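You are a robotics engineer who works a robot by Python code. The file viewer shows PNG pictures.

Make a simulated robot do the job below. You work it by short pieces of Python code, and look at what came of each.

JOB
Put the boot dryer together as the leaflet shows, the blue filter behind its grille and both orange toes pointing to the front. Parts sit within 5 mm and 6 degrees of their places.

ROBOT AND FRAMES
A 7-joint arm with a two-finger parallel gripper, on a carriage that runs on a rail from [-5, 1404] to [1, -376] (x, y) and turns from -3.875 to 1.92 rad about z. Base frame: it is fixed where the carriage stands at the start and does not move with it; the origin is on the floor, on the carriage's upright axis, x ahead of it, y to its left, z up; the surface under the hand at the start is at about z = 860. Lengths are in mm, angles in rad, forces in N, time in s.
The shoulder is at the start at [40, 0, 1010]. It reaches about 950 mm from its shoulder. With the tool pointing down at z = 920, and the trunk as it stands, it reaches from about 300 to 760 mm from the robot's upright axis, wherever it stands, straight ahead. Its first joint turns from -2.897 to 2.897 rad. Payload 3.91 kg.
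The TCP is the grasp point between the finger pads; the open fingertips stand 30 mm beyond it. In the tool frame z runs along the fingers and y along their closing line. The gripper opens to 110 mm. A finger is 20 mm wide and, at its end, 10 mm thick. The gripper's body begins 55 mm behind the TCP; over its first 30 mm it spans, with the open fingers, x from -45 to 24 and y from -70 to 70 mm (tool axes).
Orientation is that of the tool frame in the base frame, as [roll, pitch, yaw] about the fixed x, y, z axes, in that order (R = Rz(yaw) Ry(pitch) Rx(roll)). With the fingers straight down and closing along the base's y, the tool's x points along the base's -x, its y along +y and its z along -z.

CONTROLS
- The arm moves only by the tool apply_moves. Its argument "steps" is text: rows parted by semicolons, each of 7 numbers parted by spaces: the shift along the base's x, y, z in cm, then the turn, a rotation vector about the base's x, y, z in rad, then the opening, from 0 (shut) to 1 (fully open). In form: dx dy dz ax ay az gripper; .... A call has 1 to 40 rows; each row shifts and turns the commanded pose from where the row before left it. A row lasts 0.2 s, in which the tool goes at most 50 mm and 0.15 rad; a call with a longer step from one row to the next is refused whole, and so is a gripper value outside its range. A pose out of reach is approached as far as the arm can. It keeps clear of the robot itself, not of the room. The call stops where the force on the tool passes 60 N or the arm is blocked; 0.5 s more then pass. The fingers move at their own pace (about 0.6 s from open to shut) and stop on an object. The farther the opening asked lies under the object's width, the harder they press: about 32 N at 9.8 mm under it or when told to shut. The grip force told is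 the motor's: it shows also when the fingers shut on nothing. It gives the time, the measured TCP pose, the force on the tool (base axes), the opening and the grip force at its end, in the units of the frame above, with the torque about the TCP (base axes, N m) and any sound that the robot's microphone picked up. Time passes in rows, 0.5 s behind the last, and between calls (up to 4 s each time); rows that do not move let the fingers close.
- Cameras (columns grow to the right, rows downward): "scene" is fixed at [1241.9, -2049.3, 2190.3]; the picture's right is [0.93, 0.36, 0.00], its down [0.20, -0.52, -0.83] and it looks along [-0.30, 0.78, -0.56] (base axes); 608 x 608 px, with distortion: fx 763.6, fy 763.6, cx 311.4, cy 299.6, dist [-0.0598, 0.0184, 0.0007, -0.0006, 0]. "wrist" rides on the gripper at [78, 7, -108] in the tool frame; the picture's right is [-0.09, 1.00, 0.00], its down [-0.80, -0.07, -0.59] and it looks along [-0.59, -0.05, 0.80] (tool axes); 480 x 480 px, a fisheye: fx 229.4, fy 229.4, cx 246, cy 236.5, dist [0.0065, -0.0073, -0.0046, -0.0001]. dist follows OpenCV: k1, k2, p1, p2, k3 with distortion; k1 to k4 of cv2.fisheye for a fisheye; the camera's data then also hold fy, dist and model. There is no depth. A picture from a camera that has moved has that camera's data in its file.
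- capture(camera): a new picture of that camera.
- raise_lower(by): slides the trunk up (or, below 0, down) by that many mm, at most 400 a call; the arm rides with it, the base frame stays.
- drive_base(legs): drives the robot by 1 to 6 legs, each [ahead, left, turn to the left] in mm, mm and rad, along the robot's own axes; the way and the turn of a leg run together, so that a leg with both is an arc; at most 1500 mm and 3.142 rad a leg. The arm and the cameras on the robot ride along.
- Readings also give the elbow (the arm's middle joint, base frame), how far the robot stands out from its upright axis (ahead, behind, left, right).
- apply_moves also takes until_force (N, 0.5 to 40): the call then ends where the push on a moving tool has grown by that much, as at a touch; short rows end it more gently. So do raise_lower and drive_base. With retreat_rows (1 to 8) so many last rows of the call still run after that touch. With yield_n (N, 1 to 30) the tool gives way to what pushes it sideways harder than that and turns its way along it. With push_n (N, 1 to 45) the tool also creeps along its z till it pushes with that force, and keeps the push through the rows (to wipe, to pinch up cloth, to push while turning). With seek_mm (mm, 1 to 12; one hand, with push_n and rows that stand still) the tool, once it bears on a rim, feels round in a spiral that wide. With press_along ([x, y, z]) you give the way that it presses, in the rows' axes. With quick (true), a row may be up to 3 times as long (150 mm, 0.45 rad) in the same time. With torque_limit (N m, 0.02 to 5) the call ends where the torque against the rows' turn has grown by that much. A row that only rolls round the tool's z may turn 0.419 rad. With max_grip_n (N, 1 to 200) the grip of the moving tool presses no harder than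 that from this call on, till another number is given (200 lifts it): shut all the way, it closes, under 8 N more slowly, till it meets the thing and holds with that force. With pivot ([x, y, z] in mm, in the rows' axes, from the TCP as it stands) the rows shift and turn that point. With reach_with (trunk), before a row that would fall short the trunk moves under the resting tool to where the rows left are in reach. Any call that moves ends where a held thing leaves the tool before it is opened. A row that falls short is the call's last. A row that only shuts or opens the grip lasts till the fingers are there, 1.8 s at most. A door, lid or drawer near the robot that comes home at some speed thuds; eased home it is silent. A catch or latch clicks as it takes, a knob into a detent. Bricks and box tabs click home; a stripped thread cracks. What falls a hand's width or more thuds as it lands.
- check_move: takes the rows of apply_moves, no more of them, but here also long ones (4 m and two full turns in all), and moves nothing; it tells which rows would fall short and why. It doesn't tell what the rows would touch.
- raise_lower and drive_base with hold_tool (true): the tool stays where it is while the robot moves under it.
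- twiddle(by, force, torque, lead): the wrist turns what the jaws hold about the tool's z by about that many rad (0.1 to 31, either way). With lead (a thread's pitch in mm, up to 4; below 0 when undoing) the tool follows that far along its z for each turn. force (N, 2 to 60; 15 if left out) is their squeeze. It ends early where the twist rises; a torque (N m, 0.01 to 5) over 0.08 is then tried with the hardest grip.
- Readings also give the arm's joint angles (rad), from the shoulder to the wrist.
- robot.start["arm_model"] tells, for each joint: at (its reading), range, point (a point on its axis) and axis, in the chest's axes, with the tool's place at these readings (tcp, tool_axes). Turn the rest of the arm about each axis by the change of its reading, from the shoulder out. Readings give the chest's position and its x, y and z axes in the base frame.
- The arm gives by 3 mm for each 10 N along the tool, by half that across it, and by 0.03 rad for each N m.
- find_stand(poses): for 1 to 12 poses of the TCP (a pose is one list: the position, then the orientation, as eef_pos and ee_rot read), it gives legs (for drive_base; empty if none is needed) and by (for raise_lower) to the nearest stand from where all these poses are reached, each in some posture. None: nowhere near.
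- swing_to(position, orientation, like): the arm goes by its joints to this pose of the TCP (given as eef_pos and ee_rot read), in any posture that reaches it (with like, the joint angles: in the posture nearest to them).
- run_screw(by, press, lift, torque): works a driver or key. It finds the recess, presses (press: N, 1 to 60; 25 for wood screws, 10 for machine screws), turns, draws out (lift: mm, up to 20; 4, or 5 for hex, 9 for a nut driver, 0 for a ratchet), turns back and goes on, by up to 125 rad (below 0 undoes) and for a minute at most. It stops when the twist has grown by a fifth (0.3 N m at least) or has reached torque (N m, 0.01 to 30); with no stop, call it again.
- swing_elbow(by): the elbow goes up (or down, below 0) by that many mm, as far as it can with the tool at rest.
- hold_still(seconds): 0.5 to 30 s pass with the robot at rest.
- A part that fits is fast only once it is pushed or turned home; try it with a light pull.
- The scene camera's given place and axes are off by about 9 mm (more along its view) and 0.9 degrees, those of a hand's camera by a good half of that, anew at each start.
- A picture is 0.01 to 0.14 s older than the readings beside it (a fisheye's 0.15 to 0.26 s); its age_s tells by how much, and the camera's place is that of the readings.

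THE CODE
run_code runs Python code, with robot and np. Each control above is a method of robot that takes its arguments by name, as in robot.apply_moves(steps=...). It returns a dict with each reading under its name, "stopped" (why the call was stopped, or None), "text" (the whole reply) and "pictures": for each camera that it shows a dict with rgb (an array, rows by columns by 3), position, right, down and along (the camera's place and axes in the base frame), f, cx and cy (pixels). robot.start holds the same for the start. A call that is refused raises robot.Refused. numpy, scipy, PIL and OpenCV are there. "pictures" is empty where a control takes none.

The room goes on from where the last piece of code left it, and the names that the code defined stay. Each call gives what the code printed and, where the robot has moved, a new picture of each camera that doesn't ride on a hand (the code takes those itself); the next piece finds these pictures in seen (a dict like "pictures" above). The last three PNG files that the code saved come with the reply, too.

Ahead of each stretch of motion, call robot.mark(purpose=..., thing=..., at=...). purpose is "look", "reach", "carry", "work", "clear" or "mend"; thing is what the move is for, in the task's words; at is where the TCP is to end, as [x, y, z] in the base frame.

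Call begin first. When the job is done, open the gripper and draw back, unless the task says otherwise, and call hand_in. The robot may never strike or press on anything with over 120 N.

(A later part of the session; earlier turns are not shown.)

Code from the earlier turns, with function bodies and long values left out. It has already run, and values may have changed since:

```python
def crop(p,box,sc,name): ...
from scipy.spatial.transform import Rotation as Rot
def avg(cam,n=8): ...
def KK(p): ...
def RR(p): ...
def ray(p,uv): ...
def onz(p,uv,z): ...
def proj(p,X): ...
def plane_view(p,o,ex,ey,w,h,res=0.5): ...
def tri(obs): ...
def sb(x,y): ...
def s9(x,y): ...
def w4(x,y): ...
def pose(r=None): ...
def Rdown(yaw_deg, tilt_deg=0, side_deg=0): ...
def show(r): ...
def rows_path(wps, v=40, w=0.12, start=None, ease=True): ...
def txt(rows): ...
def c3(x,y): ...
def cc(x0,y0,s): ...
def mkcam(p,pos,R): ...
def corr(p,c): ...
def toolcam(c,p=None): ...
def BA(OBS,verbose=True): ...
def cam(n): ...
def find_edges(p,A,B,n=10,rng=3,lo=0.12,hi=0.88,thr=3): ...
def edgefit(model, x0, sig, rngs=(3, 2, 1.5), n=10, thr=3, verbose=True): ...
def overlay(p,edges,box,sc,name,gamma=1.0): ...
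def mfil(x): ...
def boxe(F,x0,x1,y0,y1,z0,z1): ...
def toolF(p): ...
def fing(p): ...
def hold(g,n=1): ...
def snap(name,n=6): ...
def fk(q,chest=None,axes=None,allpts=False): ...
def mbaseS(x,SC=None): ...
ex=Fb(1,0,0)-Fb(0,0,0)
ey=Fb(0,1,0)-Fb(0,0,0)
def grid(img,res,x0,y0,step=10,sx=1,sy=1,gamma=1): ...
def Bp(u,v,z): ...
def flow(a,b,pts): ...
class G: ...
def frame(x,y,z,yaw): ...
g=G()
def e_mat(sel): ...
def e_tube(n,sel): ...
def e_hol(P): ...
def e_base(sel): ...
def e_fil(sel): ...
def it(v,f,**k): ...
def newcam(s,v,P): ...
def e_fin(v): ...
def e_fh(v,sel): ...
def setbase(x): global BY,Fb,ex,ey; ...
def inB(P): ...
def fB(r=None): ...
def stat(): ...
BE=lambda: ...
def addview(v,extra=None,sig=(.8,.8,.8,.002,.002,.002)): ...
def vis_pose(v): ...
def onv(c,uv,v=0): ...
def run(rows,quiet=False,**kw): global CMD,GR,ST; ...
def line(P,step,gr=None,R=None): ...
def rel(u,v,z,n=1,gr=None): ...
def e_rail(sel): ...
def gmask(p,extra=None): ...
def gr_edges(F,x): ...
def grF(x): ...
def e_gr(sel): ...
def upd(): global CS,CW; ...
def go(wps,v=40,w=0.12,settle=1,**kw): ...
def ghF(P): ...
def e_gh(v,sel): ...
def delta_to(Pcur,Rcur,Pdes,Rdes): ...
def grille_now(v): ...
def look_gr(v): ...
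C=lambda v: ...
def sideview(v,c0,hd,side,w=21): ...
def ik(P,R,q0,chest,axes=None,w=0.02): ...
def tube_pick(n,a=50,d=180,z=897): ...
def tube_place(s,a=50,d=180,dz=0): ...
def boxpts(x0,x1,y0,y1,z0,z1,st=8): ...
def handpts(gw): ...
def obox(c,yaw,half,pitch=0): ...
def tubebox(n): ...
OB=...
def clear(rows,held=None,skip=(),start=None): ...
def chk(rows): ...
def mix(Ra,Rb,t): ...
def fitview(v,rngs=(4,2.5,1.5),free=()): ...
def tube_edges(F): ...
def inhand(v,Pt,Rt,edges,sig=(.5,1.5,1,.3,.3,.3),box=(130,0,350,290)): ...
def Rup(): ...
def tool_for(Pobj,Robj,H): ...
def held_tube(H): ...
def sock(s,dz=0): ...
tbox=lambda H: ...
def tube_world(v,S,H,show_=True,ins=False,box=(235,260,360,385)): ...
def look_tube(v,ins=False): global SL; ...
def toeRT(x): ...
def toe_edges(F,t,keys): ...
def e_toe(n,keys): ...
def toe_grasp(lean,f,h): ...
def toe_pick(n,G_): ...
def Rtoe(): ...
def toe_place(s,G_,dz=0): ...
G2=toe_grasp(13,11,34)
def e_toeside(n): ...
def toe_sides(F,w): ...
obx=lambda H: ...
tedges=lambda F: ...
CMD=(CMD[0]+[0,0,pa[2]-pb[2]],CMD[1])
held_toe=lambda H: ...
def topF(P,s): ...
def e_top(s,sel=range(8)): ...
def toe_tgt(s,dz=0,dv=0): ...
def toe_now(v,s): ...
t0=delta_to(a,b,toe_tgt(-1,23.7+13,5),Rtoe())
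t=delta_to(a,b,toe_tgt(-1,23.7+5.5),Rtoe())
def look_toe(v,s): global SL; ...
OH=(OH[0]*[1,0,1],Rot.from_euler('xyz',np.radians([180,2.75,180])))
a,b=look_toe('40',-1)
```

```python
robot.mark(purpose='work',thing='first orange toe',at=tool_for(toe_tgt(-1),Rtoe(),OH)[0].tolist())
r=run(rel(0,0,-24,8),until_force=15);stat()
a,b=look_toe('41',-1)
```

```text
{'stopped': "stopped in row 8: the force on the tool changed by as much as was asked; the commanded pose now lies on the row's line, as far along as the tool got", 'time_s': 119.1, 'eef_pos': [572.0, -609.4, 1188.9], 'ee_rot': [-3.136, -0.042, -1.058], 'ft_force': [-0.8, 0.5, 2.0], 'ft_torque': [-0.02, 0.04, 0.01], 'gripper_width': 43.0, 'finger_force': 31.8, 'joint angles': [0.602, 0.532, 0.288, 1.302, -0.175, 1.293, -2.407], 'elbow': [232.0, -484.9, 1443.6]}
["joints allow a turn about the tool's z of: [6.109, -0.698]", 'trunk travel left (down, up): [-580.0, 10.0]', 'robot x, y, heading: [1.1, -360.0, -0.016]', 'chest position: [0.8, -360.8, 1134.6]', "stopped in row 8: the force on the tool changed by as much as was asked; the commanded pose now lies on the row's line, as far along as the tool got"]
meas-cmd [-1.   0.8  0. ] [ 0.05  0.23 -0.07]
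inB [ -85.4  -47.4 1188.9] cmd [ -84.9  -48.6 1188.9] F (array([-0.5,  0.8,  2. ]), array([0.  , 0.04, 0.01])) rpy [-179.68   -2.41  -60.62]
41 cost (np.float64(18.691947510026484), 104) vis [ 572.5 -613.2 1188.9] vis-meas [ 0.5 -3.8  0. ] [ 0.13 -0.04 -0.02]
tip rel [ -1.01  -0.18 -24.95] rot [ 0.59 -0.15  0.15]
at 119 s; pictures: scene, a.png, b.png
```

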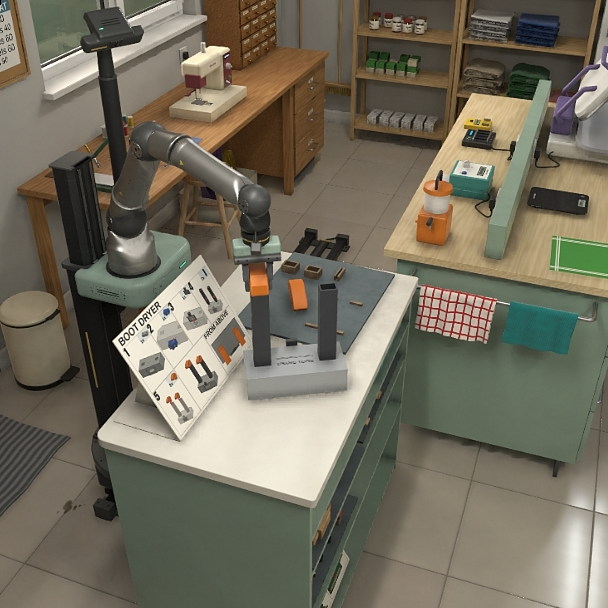

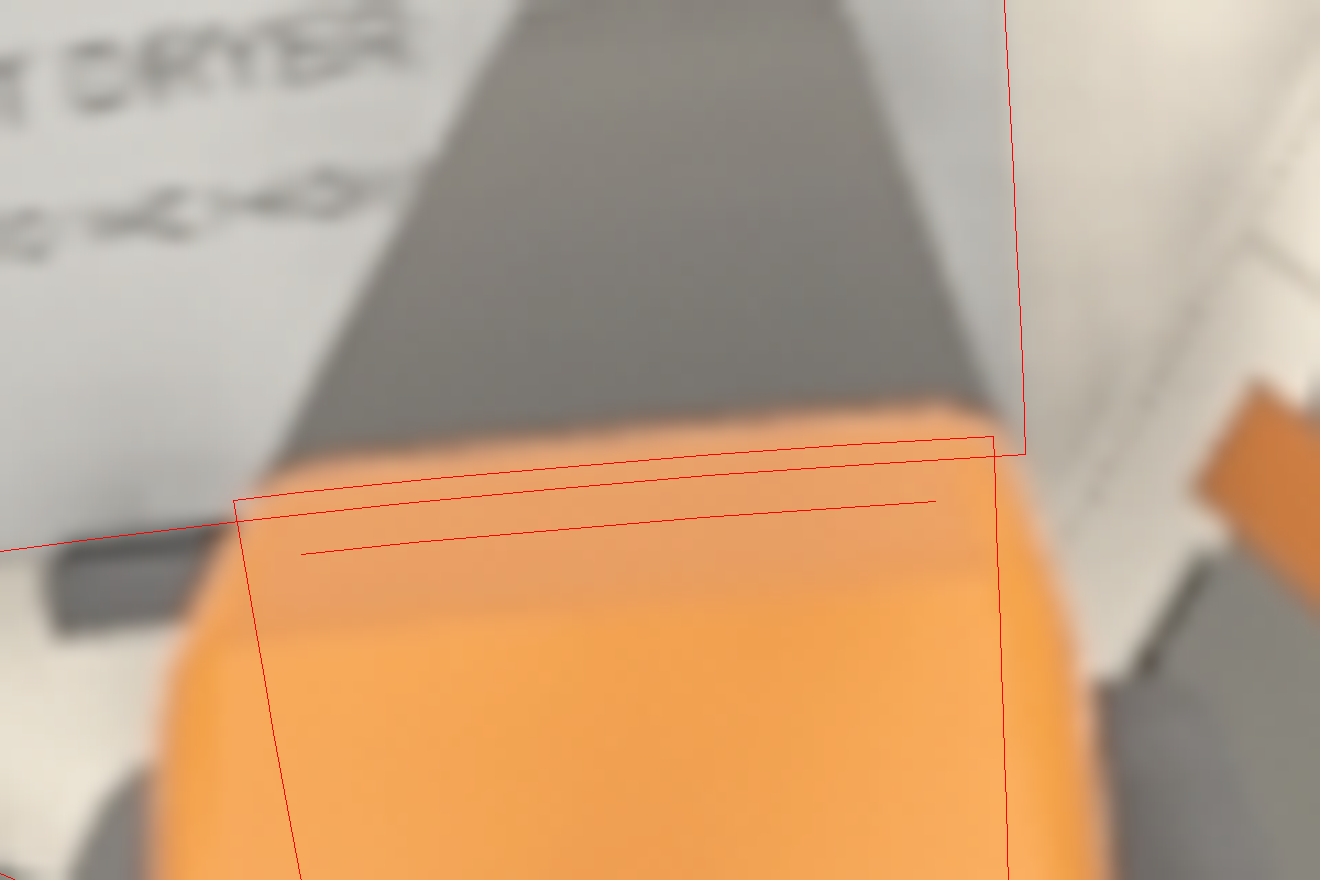

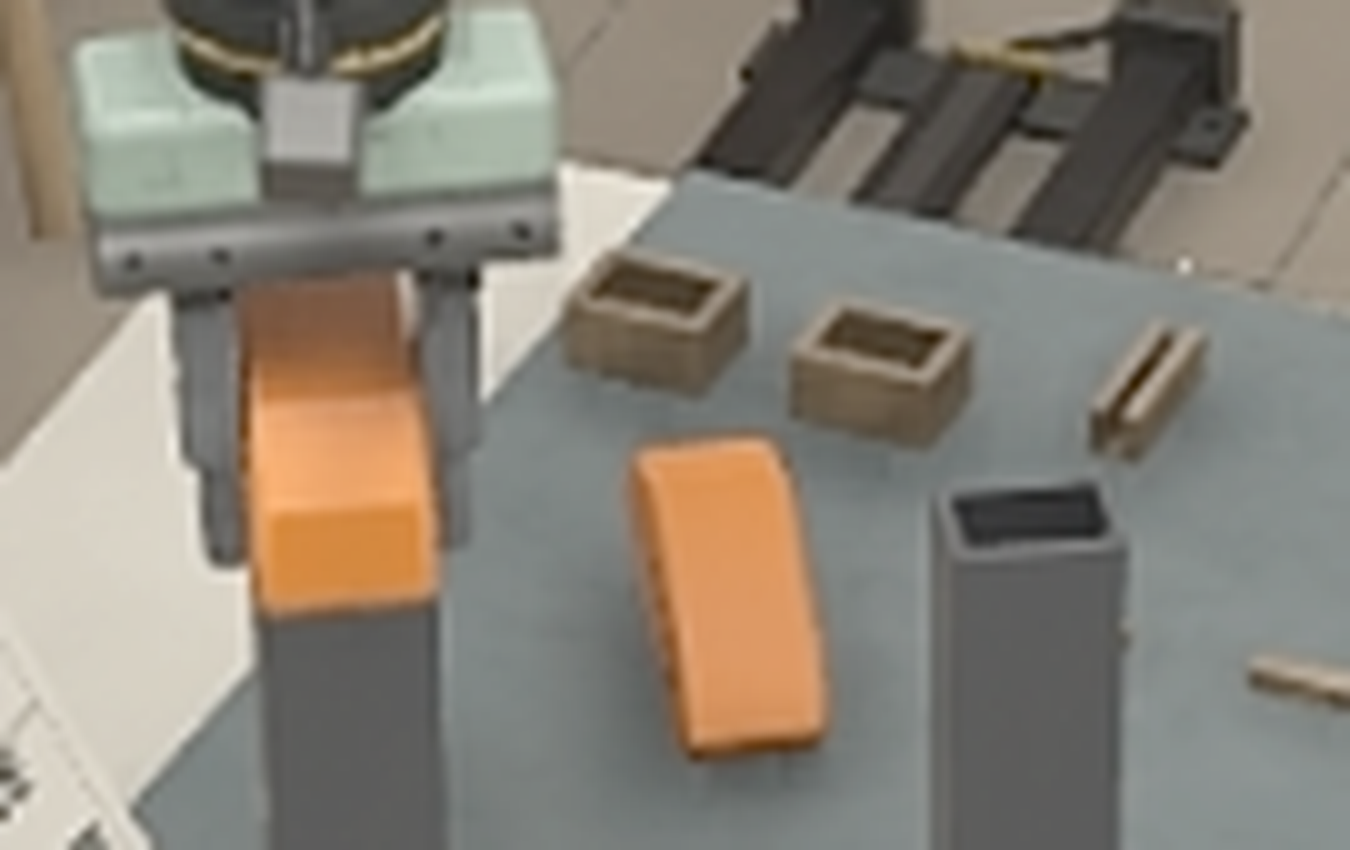

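```python
robot.mark(purpose='clear',thing='first orange toe',at=(CMD[0]+[0,0,65]).tolist())
r=run(hold(0.58,1),quiet=True);stat()
OB['toeL']=(toe_tgt(-1)+Rtoe().apply([36,0,24]),Rtoe(),np.array([55,22,28.]))
P4,R4=toe_pick('o2',G2);pre=P4+R4.apply([0,0,-22])+[0,0,42];p0,R0=CMD
wps=[(p0+[0,0,50]+3*ey,R0,0.58),(p0+[0,0,74]+45*ey,Rdown(290,3),0.58),([540,-420,1215],Rdown(232,12),0.58),([535,-285,1060],Rdown(160,38),0.58),(pre+[0,-4,20],Rdown(126,50),0.58),(pre,R4,0.58)]
rows=rows_path(wps+[(P4,R4,0.57)],42,0.135,start=CMD);clear(rows);chk(rows)
```

```text
meas-cmd [-0.6  0.4 -1. ] [ 0.05  0.23 -0.07]
inB [ -85.3  -47.9 1187.9] cmd [ -84.9  -48.6 1188.9] F (array([0.1, 0.1, 0.6]), array([-0.02,  0.03, -0.01])) rpy [-179.68   -2.41  -60.62]
29 rows [((8.8, 27), ('fing', 'toe2')), ((9.2, 1), ('fing', 'toeL')), ((22.6, 28), ('fing', 'table')), ((24.5, 0), ('fing', 'tubeL')), ((27.5, 28), ('body', 'toe2'))]
every row is in reach
at 120 s; pictures: scene
```

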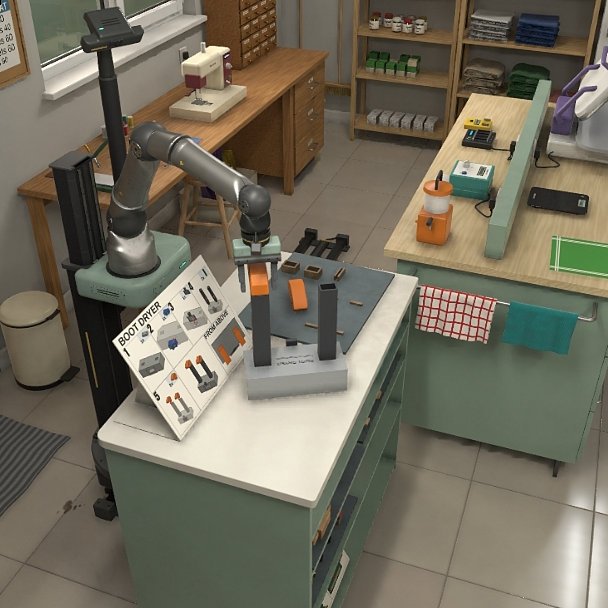

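```python
def prof(rows,n,held=None):
    p,R=CMD;c,Ro,hf=OB[n];o=[]
    for q in rows:
        p=p+np.array(q[:3])*10;R=Rot.from_rotvec(q[3:6])*R;X=p+R.apply(np.vstack(list(handpts(q[6]*110 if q[6]>0 else 44).values())+([held] if held is not None else [])))
        d=np.abs(Ro.inv().apply(X-c))-hf;o.append(int(np.linalg.norm(np.maximum(d,0),axis=1).min()))
    return o
d=prof(rows_path(wps,42,0.135,start=CMD),'toeL');print(d)
assert min(d[3:])>=18
robot.mark(purpose='reach',thing='second orange toe',at=P4.tolist())
r=go(wps,v=42,w=0.135,settle=2)
p=snap('42');S42=avg('scene',8)
addview('42',sig=(1.5,1.5,1.5,.003,.003,.003))
it('42',e_mat([1,2,3]));it('42',e_hol);it('42',e_toe('o2',['ridge','rt']),thr=1.2);it('42',e_toeside('o2'))
P,R=fitview('42');print(np.degrees((R*R4.inv()).as_rotvec()))
g.draw('42',(0,0,480,320),3,'a.png',.8)
```

```text
[9, 9, 22, 23, 22, 28, 30, 36, 47, 57, 67, 78, 90, 92, 97, 106, 117, 128, 138, 147, 154, 159, 159, 153, 137, 119, 110, 109]
{'stopped': None, 'time_s': 126.5, 'eef_pos': [531.1, -242.5, 967.1], 'ee_rot': [-3.138, -0.9, 2.113], 'ft_force': [-0.2, 0.3, 0.7], 'ft_torque': [0.02, -0.01, -0.01], 'gripper_width': 63.9, 'finger_force': 0.1, 'joint angles': [0.052, 0.874, 0.056, 1.583, 0.702, 1.337, 0.6], 'elbow': [353.3, -378.5, 1350.1]}
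['mean force: [-0.23, 0.38, -0.82]', "joints allow a turn about the tool's z of: [2.618, -4.887]", 'trunk travel left (down, up): [-580.0, 10.0]', 'robot x, y, heading: [1.1, -360.0, -0.016]', 'chest position: [1.1, -360.9, 1134.7]']
meas-cmd [ 0.2 -2.9 -2.7] [ 0.09  0.2  -0.28]
42 cost (np.float64(22.212029867849736), 150) vis [ 531.1 -242.1  967.2] vis-meas [-0.   0.4  0.1] [-0.13 -0.   -0.01]
[-0.044  0.204 -0.288]
at 126 s; pictures: scene, a.png
```

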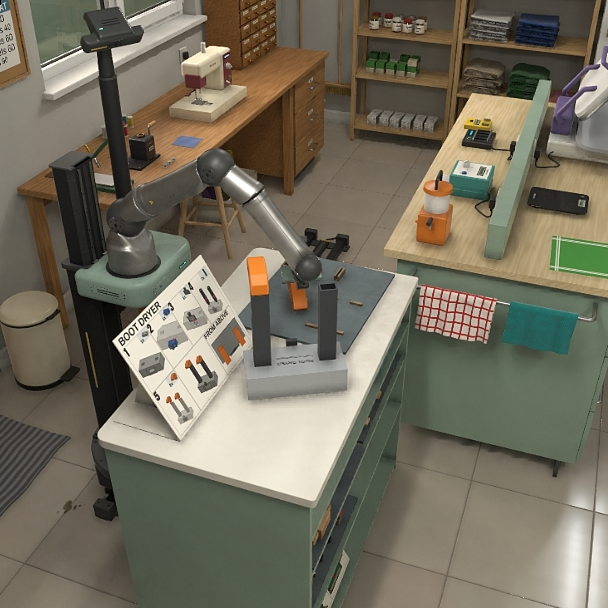

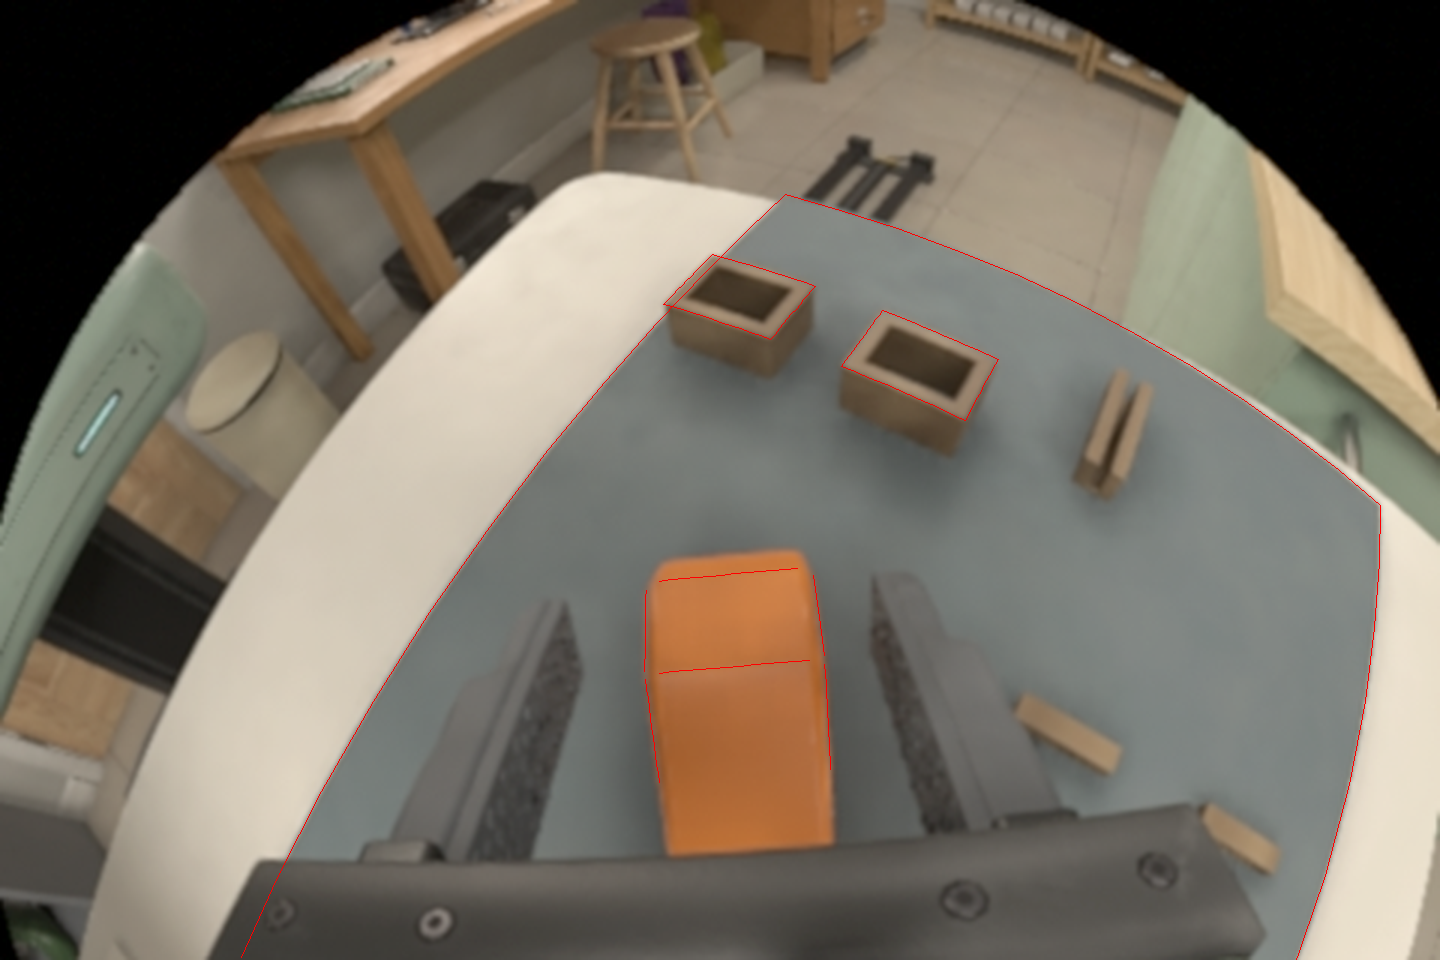

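```python
import inspect
print(CMD[0], P, P4, R.as_euler('xyz',degrees=True), R4.as_euler('xyz',degrees=True))
print(OB.keys())
print(OH[0], OH[1].as_euler('xyz',degrees=True))
```

```text
[ 530.873 -239.636  969.825] [ 531.054 -242.134  967.225] [ 521.89  -224.981  914.095] [-179.683  -51.451  120.972] [180.    -51.383 121.508]
dict_keys(['table', 'base', 'knob', 'toe2', 'hol', 'ghol', 'leaf', 'tubeL', 'tubeR', 'toeL'])
[ 6.94   0.    34.036] [180.     2.75 180.  ]
at 126 s; pictures: none, as the robot has not moved
```

```python
g.draw('42',(100,20,400,320),3,'a.png',.7)
a=delta_to(P,R,P4,R4)
print(a[0],a[1].as_euler('xyz',degrees=True), CMD[0], CMD[1].as_euler('xyz',degrees=True))
print(toeRT(g.par['o2'])[0] if not hasattr(toeRT(g.par['o2'])[0],'as_euler') else toeRT(g.par['o2'])[1])
print(G2)
rows=rows_path([(a[0]+[4,-7,22],a[1],0.57),(*a,0.56)],16,.12,start=CMD);print(rows.round(3));clear(rows);print(prof(rows,'toe2'));chk(rows)
```

```text
[ 521.687 -222.485  916.696] [179.684 -51.313 122.042] [ 530.873 -239.636  969.825] [-180.     -51.383  121.508]
[ 506.35  -199.63   894.273]
(array([11.,  0., 34.]), Rotation.from_matrix(array([[-0.974,  0.   , -0.225],
                            [ 0.   ,  1.   ,  0.   ],
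                            [ 0.225,  0.   , -0.974]])))
[[-0.07   0.146 -0.443  0.    -0.001  0.001  0.579]
 [-0.155  0.311 -0.949  0.    -0.001  0.002  0.576]
 [-0.214  0.411 -1.265  0.    -0.001  0.002  0.571]
 [-0.223  0.406 -1.265  0.    -0.001  0.001  0.566]
 [-0.174  0.301 -0.949  0.     0.     0.     0.562]
 [-0.083  0.14  -0.443  0.     0.     0.     0.56 ]]
6 rows [((7.6, 5), ('fing', 'toe2')), ((25.0, 5), ('fing', 'table')), ((28.2, 5), ('body', 'toe2'))]
[9, 9, 8, 8, 7, 7]
every row is in reach
at 126 s; pictures: scene, a.png
```

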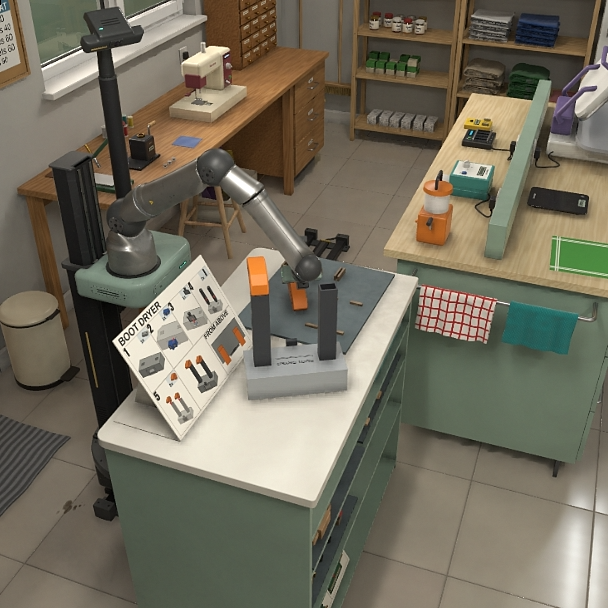

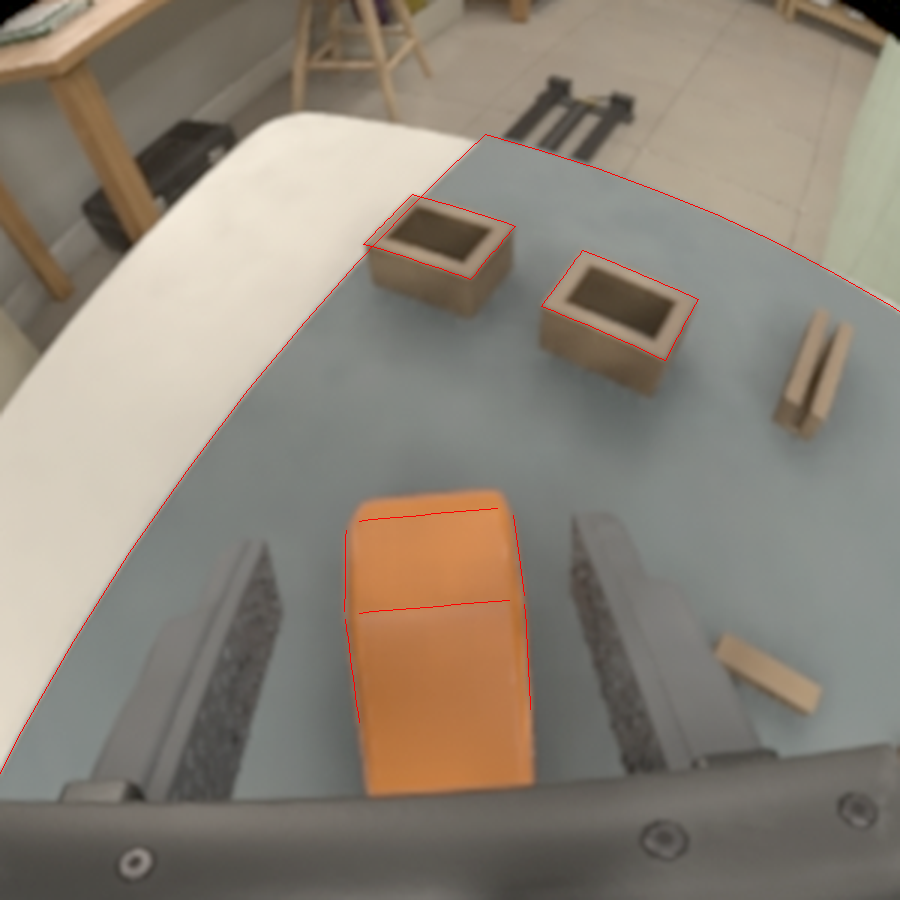

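```python
robot.mark(purpose='reach',thing='second orange toe',at=[float(x) for x in P4])
run(np.vstack([rows,hold(0,3)]))
o,Ro=toeRT(g.par['o2'])
H=(R4.inv().apply(o-P4),R4.inv()*Ro)
p=snap('43');addview('43',obx(H))
print([ (i['v'],{k:v for k,v in i.items() if k in('thr',)}) for i in g.items if i['v']=='42'])
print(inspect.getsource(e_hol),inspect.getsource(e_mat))
from PIL import Image
Image.fromarray(p['rgb'].astype('uint8')).resize((960,960)).save('a.png')
```

```text
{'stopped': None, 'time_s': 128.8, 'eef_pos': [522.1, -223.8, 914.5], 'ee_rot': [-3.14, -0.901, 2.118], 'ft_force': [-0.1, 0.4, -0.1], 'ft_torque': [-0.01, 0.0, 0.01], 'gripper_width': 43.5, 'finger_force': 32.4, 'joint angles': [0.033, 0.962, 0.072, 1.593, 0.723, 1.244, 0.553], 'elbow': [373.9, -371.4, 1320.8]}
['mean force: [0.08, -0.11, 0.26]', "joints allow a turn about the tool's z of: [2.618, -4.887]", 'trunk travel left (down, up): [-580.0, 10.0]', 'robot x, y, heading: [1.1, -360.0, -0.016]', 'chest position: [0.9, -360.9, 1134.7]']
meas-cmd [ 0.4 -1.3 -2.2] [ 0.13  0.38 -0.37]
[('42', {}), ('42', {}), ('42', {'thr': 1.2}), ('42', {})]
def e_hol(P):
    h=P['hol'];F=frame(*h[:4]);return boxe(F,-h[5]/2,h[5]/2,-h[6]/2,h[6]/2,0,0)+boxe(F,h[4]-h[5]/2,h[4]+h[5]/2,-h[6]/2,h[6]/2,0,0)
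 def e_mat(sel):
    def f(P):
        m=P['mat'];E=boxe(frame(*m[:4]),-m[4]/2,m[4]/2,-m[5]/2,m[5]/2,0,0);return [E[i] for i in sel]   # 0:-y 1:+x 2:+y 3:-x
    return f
at 129 s; pictures: scene, a.png
```

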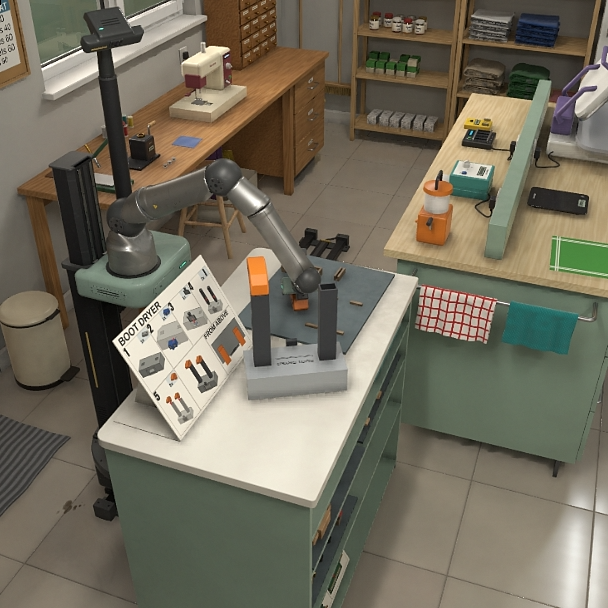

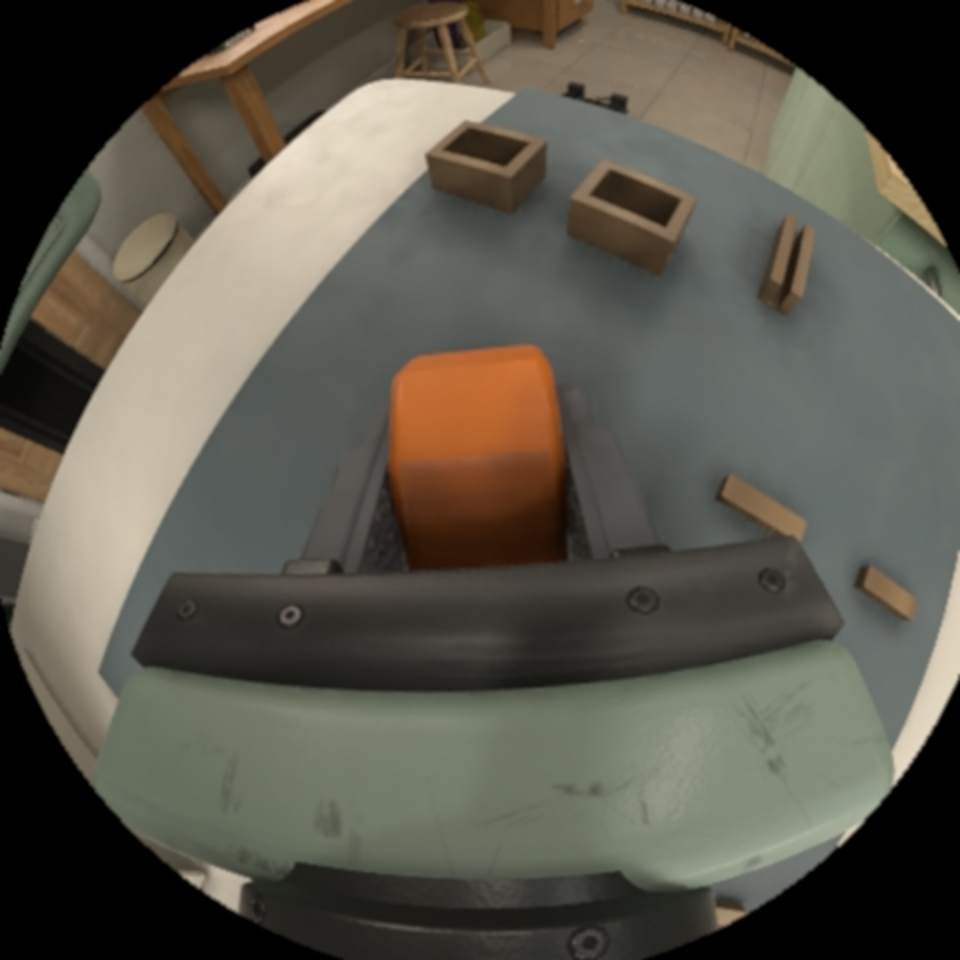

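```python
OH1=OH
it('43',e_mat([1,2,3]));it('43',e_hol)
P,R=fitview('43')
H=(R.inv().apply(o-P),R.inv()*Ro);print('H',H[0],H[1].as_euler('xyz',degrees=True))
H0=(H[0]*[1,0,1],Rot.from_euler('xyz',[180,H[1].as_euler('xyz',degrees=True)[1],180],degrees=True))
te2=lambda F:toe_edges(F,g.par['toe'],['ridge','rt'])+toe_sides(F,22)
OH2=inhand('43',*H0,te2,sig=(1,1,1,.3,.5,.3),box=(170,140,310,300));print('OH2',OH2[0],OH2[1].as_euler('xyz',degrees=True))
for h in (H,H0,OH2): print(h[0]+h[1].apply([0,0,-26.3]))
```

```text
43 cost (np.float64(14.394730402899004), 107) vis [ 523.1 -224.6  914.6] vis-meas [ 1.  -0.8  0.1] [-0.2  -0.07  0.09]
H [ 2.837 -1.144 36.195] [-179.93    13.032  179.936]
x [ 0.23 -0.26 -1.4  -0.09  1.75  0.37]
sd [0.23 0.17 0.2  0.28 0.34 0.2 ]
res [(10, -0.09), (10, 0.1), (10, 0.11), (10, -0.03), (10, -0.01), (7, -0.09)]
OH2 [ 2.3   -0.261 37.505] [179.831  11.284 179.621]
[-3.093 -1.105 61.818]
[-3.093 -0.    61.818]
[-2.847 -0.305 63.296]
at 129 s; pictures: a.png
```

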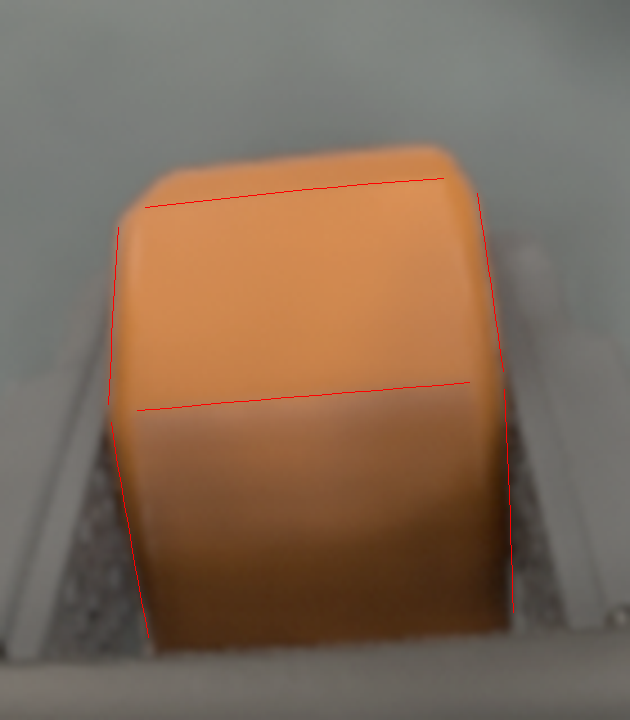

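```python
Rh=Rot.from_euler('xyz',[180,12.2,180],degrees=True)
OH=(np.array([-3.0,0,62.5])-Rh.apply([0,0,-26.3]),Rh);print(OH[0])
OB.pop('toe2',None)
Pa,Ra=tool_for(toe_tgt(1,23.7+17,42),Rtoe(),OH);print(Pa,Ra.as_euler('xyz',degrees=True))
Pb,Rb=tool_for(toe_tgt(1,23.7+10,4),Rtoe(),OH);Pc,Rc=tool_for(toe_tgt(1,23.7+5.5,0),Rtoe(),OH);Pd,Rd=tool_for(toe_tgt(1,0,0),Rtoe(),OH);print(Pb,Pc,Pd)
off=np.array([0.5,1.5,1.5])
wps=[(CMD[0]+[1,-2,30],CMD[1],0),([535,-262,1050],Rdown(160,38),0),([585,-365,1195],Rdown(232,14),0),([660,-440,1238],Rdown(285,12.2),0),(Pa+off,Ra,0)]
rows=rows_path(wps,36,.125,start=CMD)
clear(rows,held=held_toe(OH));print(prof(rows,'tubeR',held_toe(OH)));print(prof(rows,'toeL',held_toe(OH)))
rr=np.vstack([rows,np.r_[(Pb-Pa)/10,0,0,0,0],np.r_[(Pc-Pb)/10,0,0,0,0],np.r_[(Pd-Pc)/10,0,0,0,0]]);print(len(rr));chk(rr)
```

```text
[ 2.558  0.    36.794]
[ 700.796 -490.253 1231.598] [180.    -12.2   -60.769]
[ 719.25  -523.471 1224.598] [ 721.193 -526.968 1220.098] [ 721.193 -526.968 1190.898]
29 rows [((-15.2, 0), ('held', 'table')), ((24.3, 28), ('held', 'tubeR')), ((38.3, 0), ('fing', 'table'))]
[134, 132, 129, 128, 130, 137, 151, 168, 181, 188, 186, 185, 181, 177, 174, 173, 170, 167, 160, 150, 142, 131, 121, 109, 95, 79, 55, 33, 24]
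[138, 129, 134, 148, 166, 182, 181, 181, 175, 169, 163, 155, 148, 143, 140, 139, 141, 135, 129, 125, 123, 116, 109, 105, 103, 102, 106, 108, 106]
32
every row is in reach
at 129 s; pictures: scene
```

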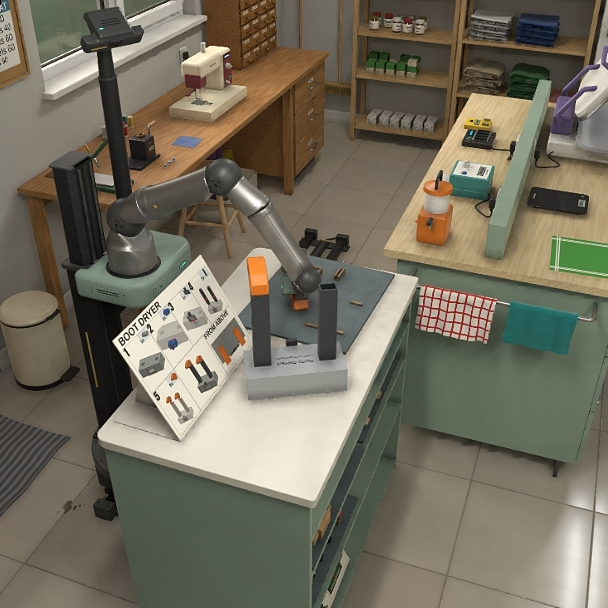

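```python
robot.mark(purpose='carry',thing='second orange toe',at=[float(x) for x in Pd])
run(np.vstack([rows,hold(0,2)]))
p=snap('44');SL=avg('scene',8)
Image.fromarray(p['rgb'].astype('uint8')).resize((960,960)).save('a.png')
overlay(SL,[],(225,215,380,330),8,'b.png',.7)
```

```text
{'stopped': None, 'time_s': 135.1, 'eef_pos': [701.0, -490.9, 1231.9], 'ee_rot': [3.14, -0.214, -1.069], 'ft_force': [0.4, 0.7, -0.9], 'ft_torque': [-0.03, 0.04, 0.01], 'gripper_width': 43.4, 'finger_force': 31.9, 'joint angles': [0.276, 0.768, 0.361, 0.803, -0.433, 1.497, -2.101], 'elbow': [321.5, -432.2, 1378.8]}
['mean force: [0.71, -0.32, -0.32]', "joints allow a turn about the tool's z of: [5.411, -1.047]", 'trunk travel left (down, up): [-580.0, 10.0]', 'robot x, y, heading: [1.1, -360.0, -0.016]', 'chest position: [1.0, -360.8, 1134.7]']
meas-cmd [-0.3 -2.1 -1.2] [-0.1   0.05 -0.5 ]
at 135 s; pictures: scene, a.png, b.png
```

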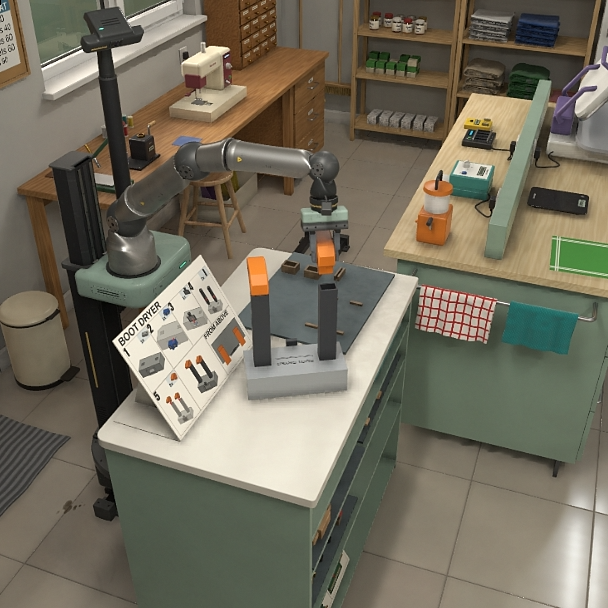

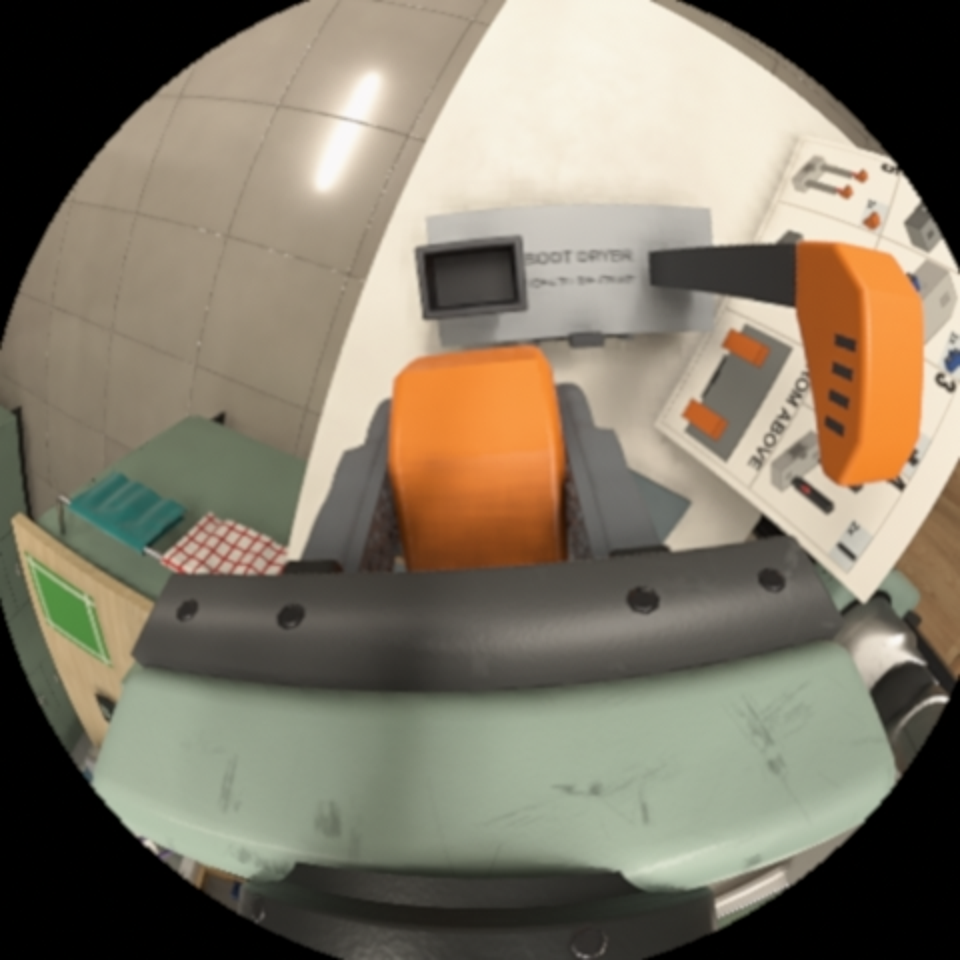

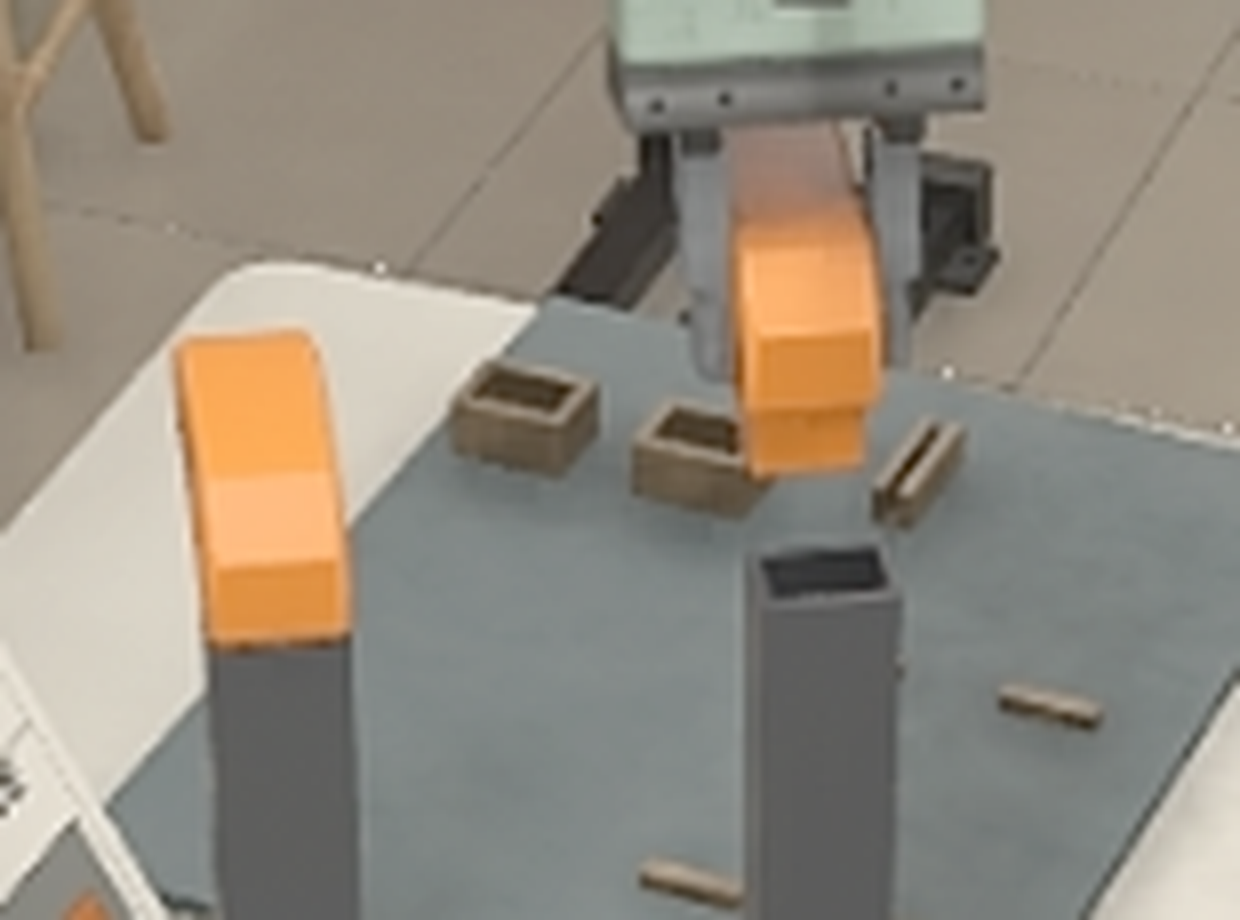

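```python
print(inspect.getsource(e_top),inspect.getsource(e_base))
addview('44',OH[0]+OH[1].apply([[x,y,z] for y in (-23,23) for x,z in ((-12.5,-26.5),(-18,-2),(-18,28),(0,49),(90,50))]),sig=(1.5,1.5,1.5,.003,.003,.003))
it('44',e_base([0,1,2,3]));it('44',e_top(1),thr=1.5)
print(g.par['topR'])
P,R=fitview('44',free=['topR']);print(g.par['topR']);a,b=toe_now('44',1)
O3=inhand('44',*OH,te2,sig=(1,1,1,.3,.5,.3),box=(170,140,310,300));print(O3[0],O3[1].as_euler('xyz',degrees=True),O3[0]+O3[1].apply([0,0,-26.3]))
g.draw('44',(190,80,380,200),6,'b.png',.7)
```

```text
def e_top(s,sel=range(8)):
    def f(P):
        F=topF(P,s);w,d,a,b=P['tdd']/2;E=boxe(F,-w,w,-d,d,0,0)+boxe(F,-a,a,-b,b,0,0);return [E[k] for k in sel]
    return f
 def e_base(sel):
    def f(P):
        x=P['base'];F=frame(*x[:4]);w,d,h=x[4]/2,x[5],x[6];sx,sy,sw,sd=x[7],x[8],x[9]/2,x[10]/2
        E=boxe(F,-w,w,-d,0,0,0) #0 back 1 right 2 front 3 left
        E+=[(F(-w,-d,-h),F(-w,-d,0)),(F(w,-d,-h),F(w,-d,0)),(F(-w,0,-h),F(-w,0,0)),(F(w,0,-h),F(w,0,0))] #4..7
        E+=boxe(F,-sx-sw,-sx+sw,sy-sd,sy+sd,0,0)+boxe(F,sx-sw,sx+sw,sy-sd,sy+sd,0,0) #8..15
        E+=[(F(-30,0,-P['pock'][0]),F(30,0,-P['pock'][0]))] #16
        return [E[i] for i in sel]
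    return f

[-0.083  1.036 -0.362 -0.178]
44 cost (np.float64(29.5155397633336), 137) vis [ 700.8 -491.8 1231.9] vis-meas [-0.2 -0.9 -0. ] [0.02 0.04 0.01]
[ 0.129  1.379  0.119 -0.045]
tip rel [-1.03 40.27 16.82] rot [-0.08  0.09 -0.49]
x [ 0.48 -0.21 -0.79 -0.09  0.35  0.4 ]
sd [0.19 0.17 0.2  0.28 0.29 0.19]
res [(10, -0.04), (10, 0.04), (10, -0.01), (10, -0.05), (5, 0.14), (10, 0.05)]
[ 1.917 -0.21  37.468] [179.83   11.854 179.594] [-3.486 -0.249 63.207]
at 135 s; pictures: a.png, b.png
```

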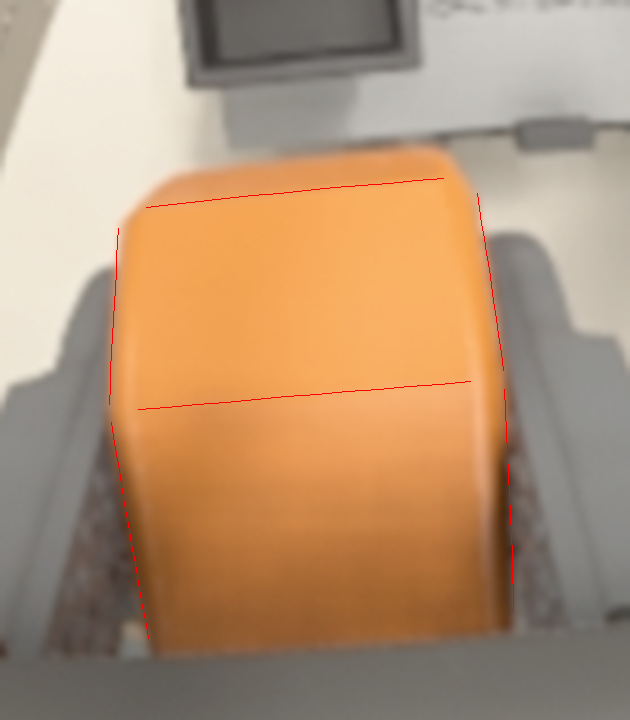

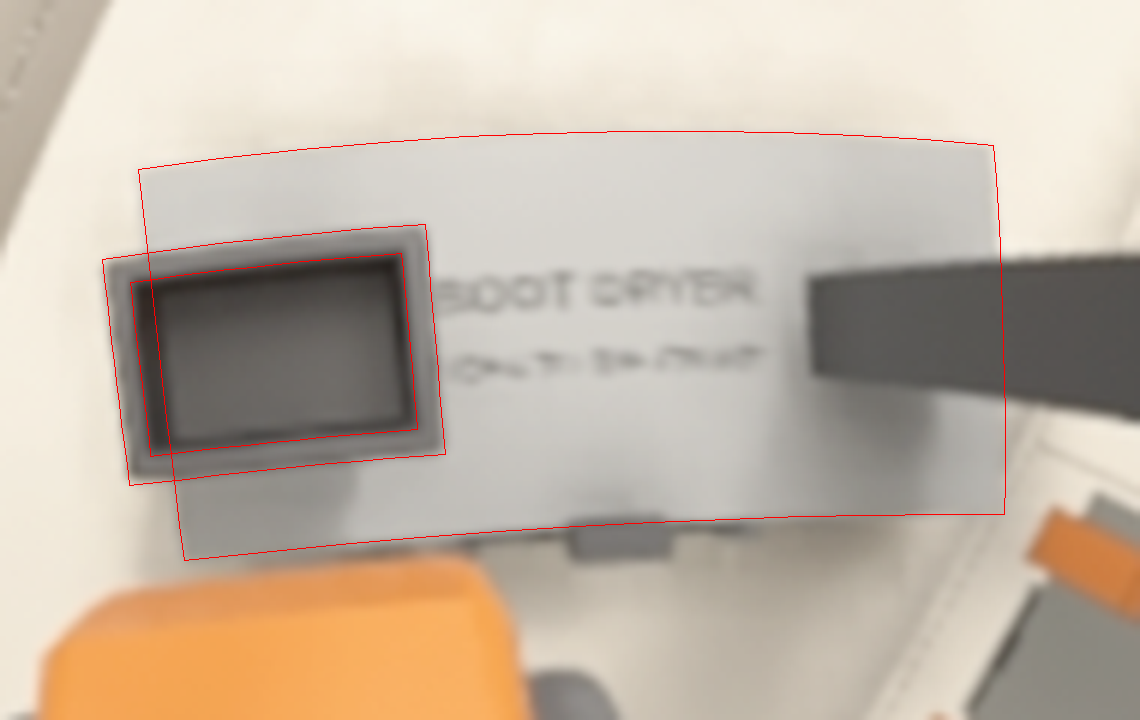

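```python
OH=(np.array([-3.15,0,62.8])-Rh.apply([0,0,-26.3]),Rh);a,b=toe_now('44',1)
w1=delta_to(a,b,toe_tgt(1,23.7+12,5),Rtoe());w2=delta_to(a,b,toe_tgt(1,23.7+5.5,0),Rtoe())
go([(*w1,0),(*w2,0)],v=12,settle=2)
a,b=look_toe('45',1)
```

```text
tip rel [-1.03 40.35 16.5 ] rot [-0.08  0.09 -0.49]
{'stopped': None, 'time_s': 136.9, 'eef_pos': [720.8, -525.1, 1221.0], 'ee_rot': [3.14, -0.214, -1.063], 'ft_force': [-0.5, -0.9, -0.4], 'ft_torque': [0.01, 0.01, 0.0], 'gripper_width': 43.4, 'finger_force': 31.8, 'joint angles': [0.279, 0.888, 0.349, 0.602, -0.447, 1.557, -2.187], 'elbow': [349.2, -440.6, 1348.1]}
['mean force: [-0.05, -0.31, 0.03]', "joints allow a turn about the tool's z of: [5.411, -0.873]", 'trunk travel left (down, up): [-580.0, 10.0]', 'robot x, y, heading: [1.1, -360.0, -0.016]', 'chest position: [1.0, -361.0, 1134.7]']
meas-cmd [-0.9 -1.5 -1.1] [-0.17  0.14 -0.64]
45 cost (np.float64(24.605693963407848), 55) vis [ 721.7 -528.1 1219.8] vis-meas [ 0.9 -3.  -1.2] [ 0.49  0.37 -0.12]
tip rel [-0.53 -0.86  4.3 ] rot [ 0.4   0.41 -0.28]
at 137 s; pictures: scene, a.png, b.png
```

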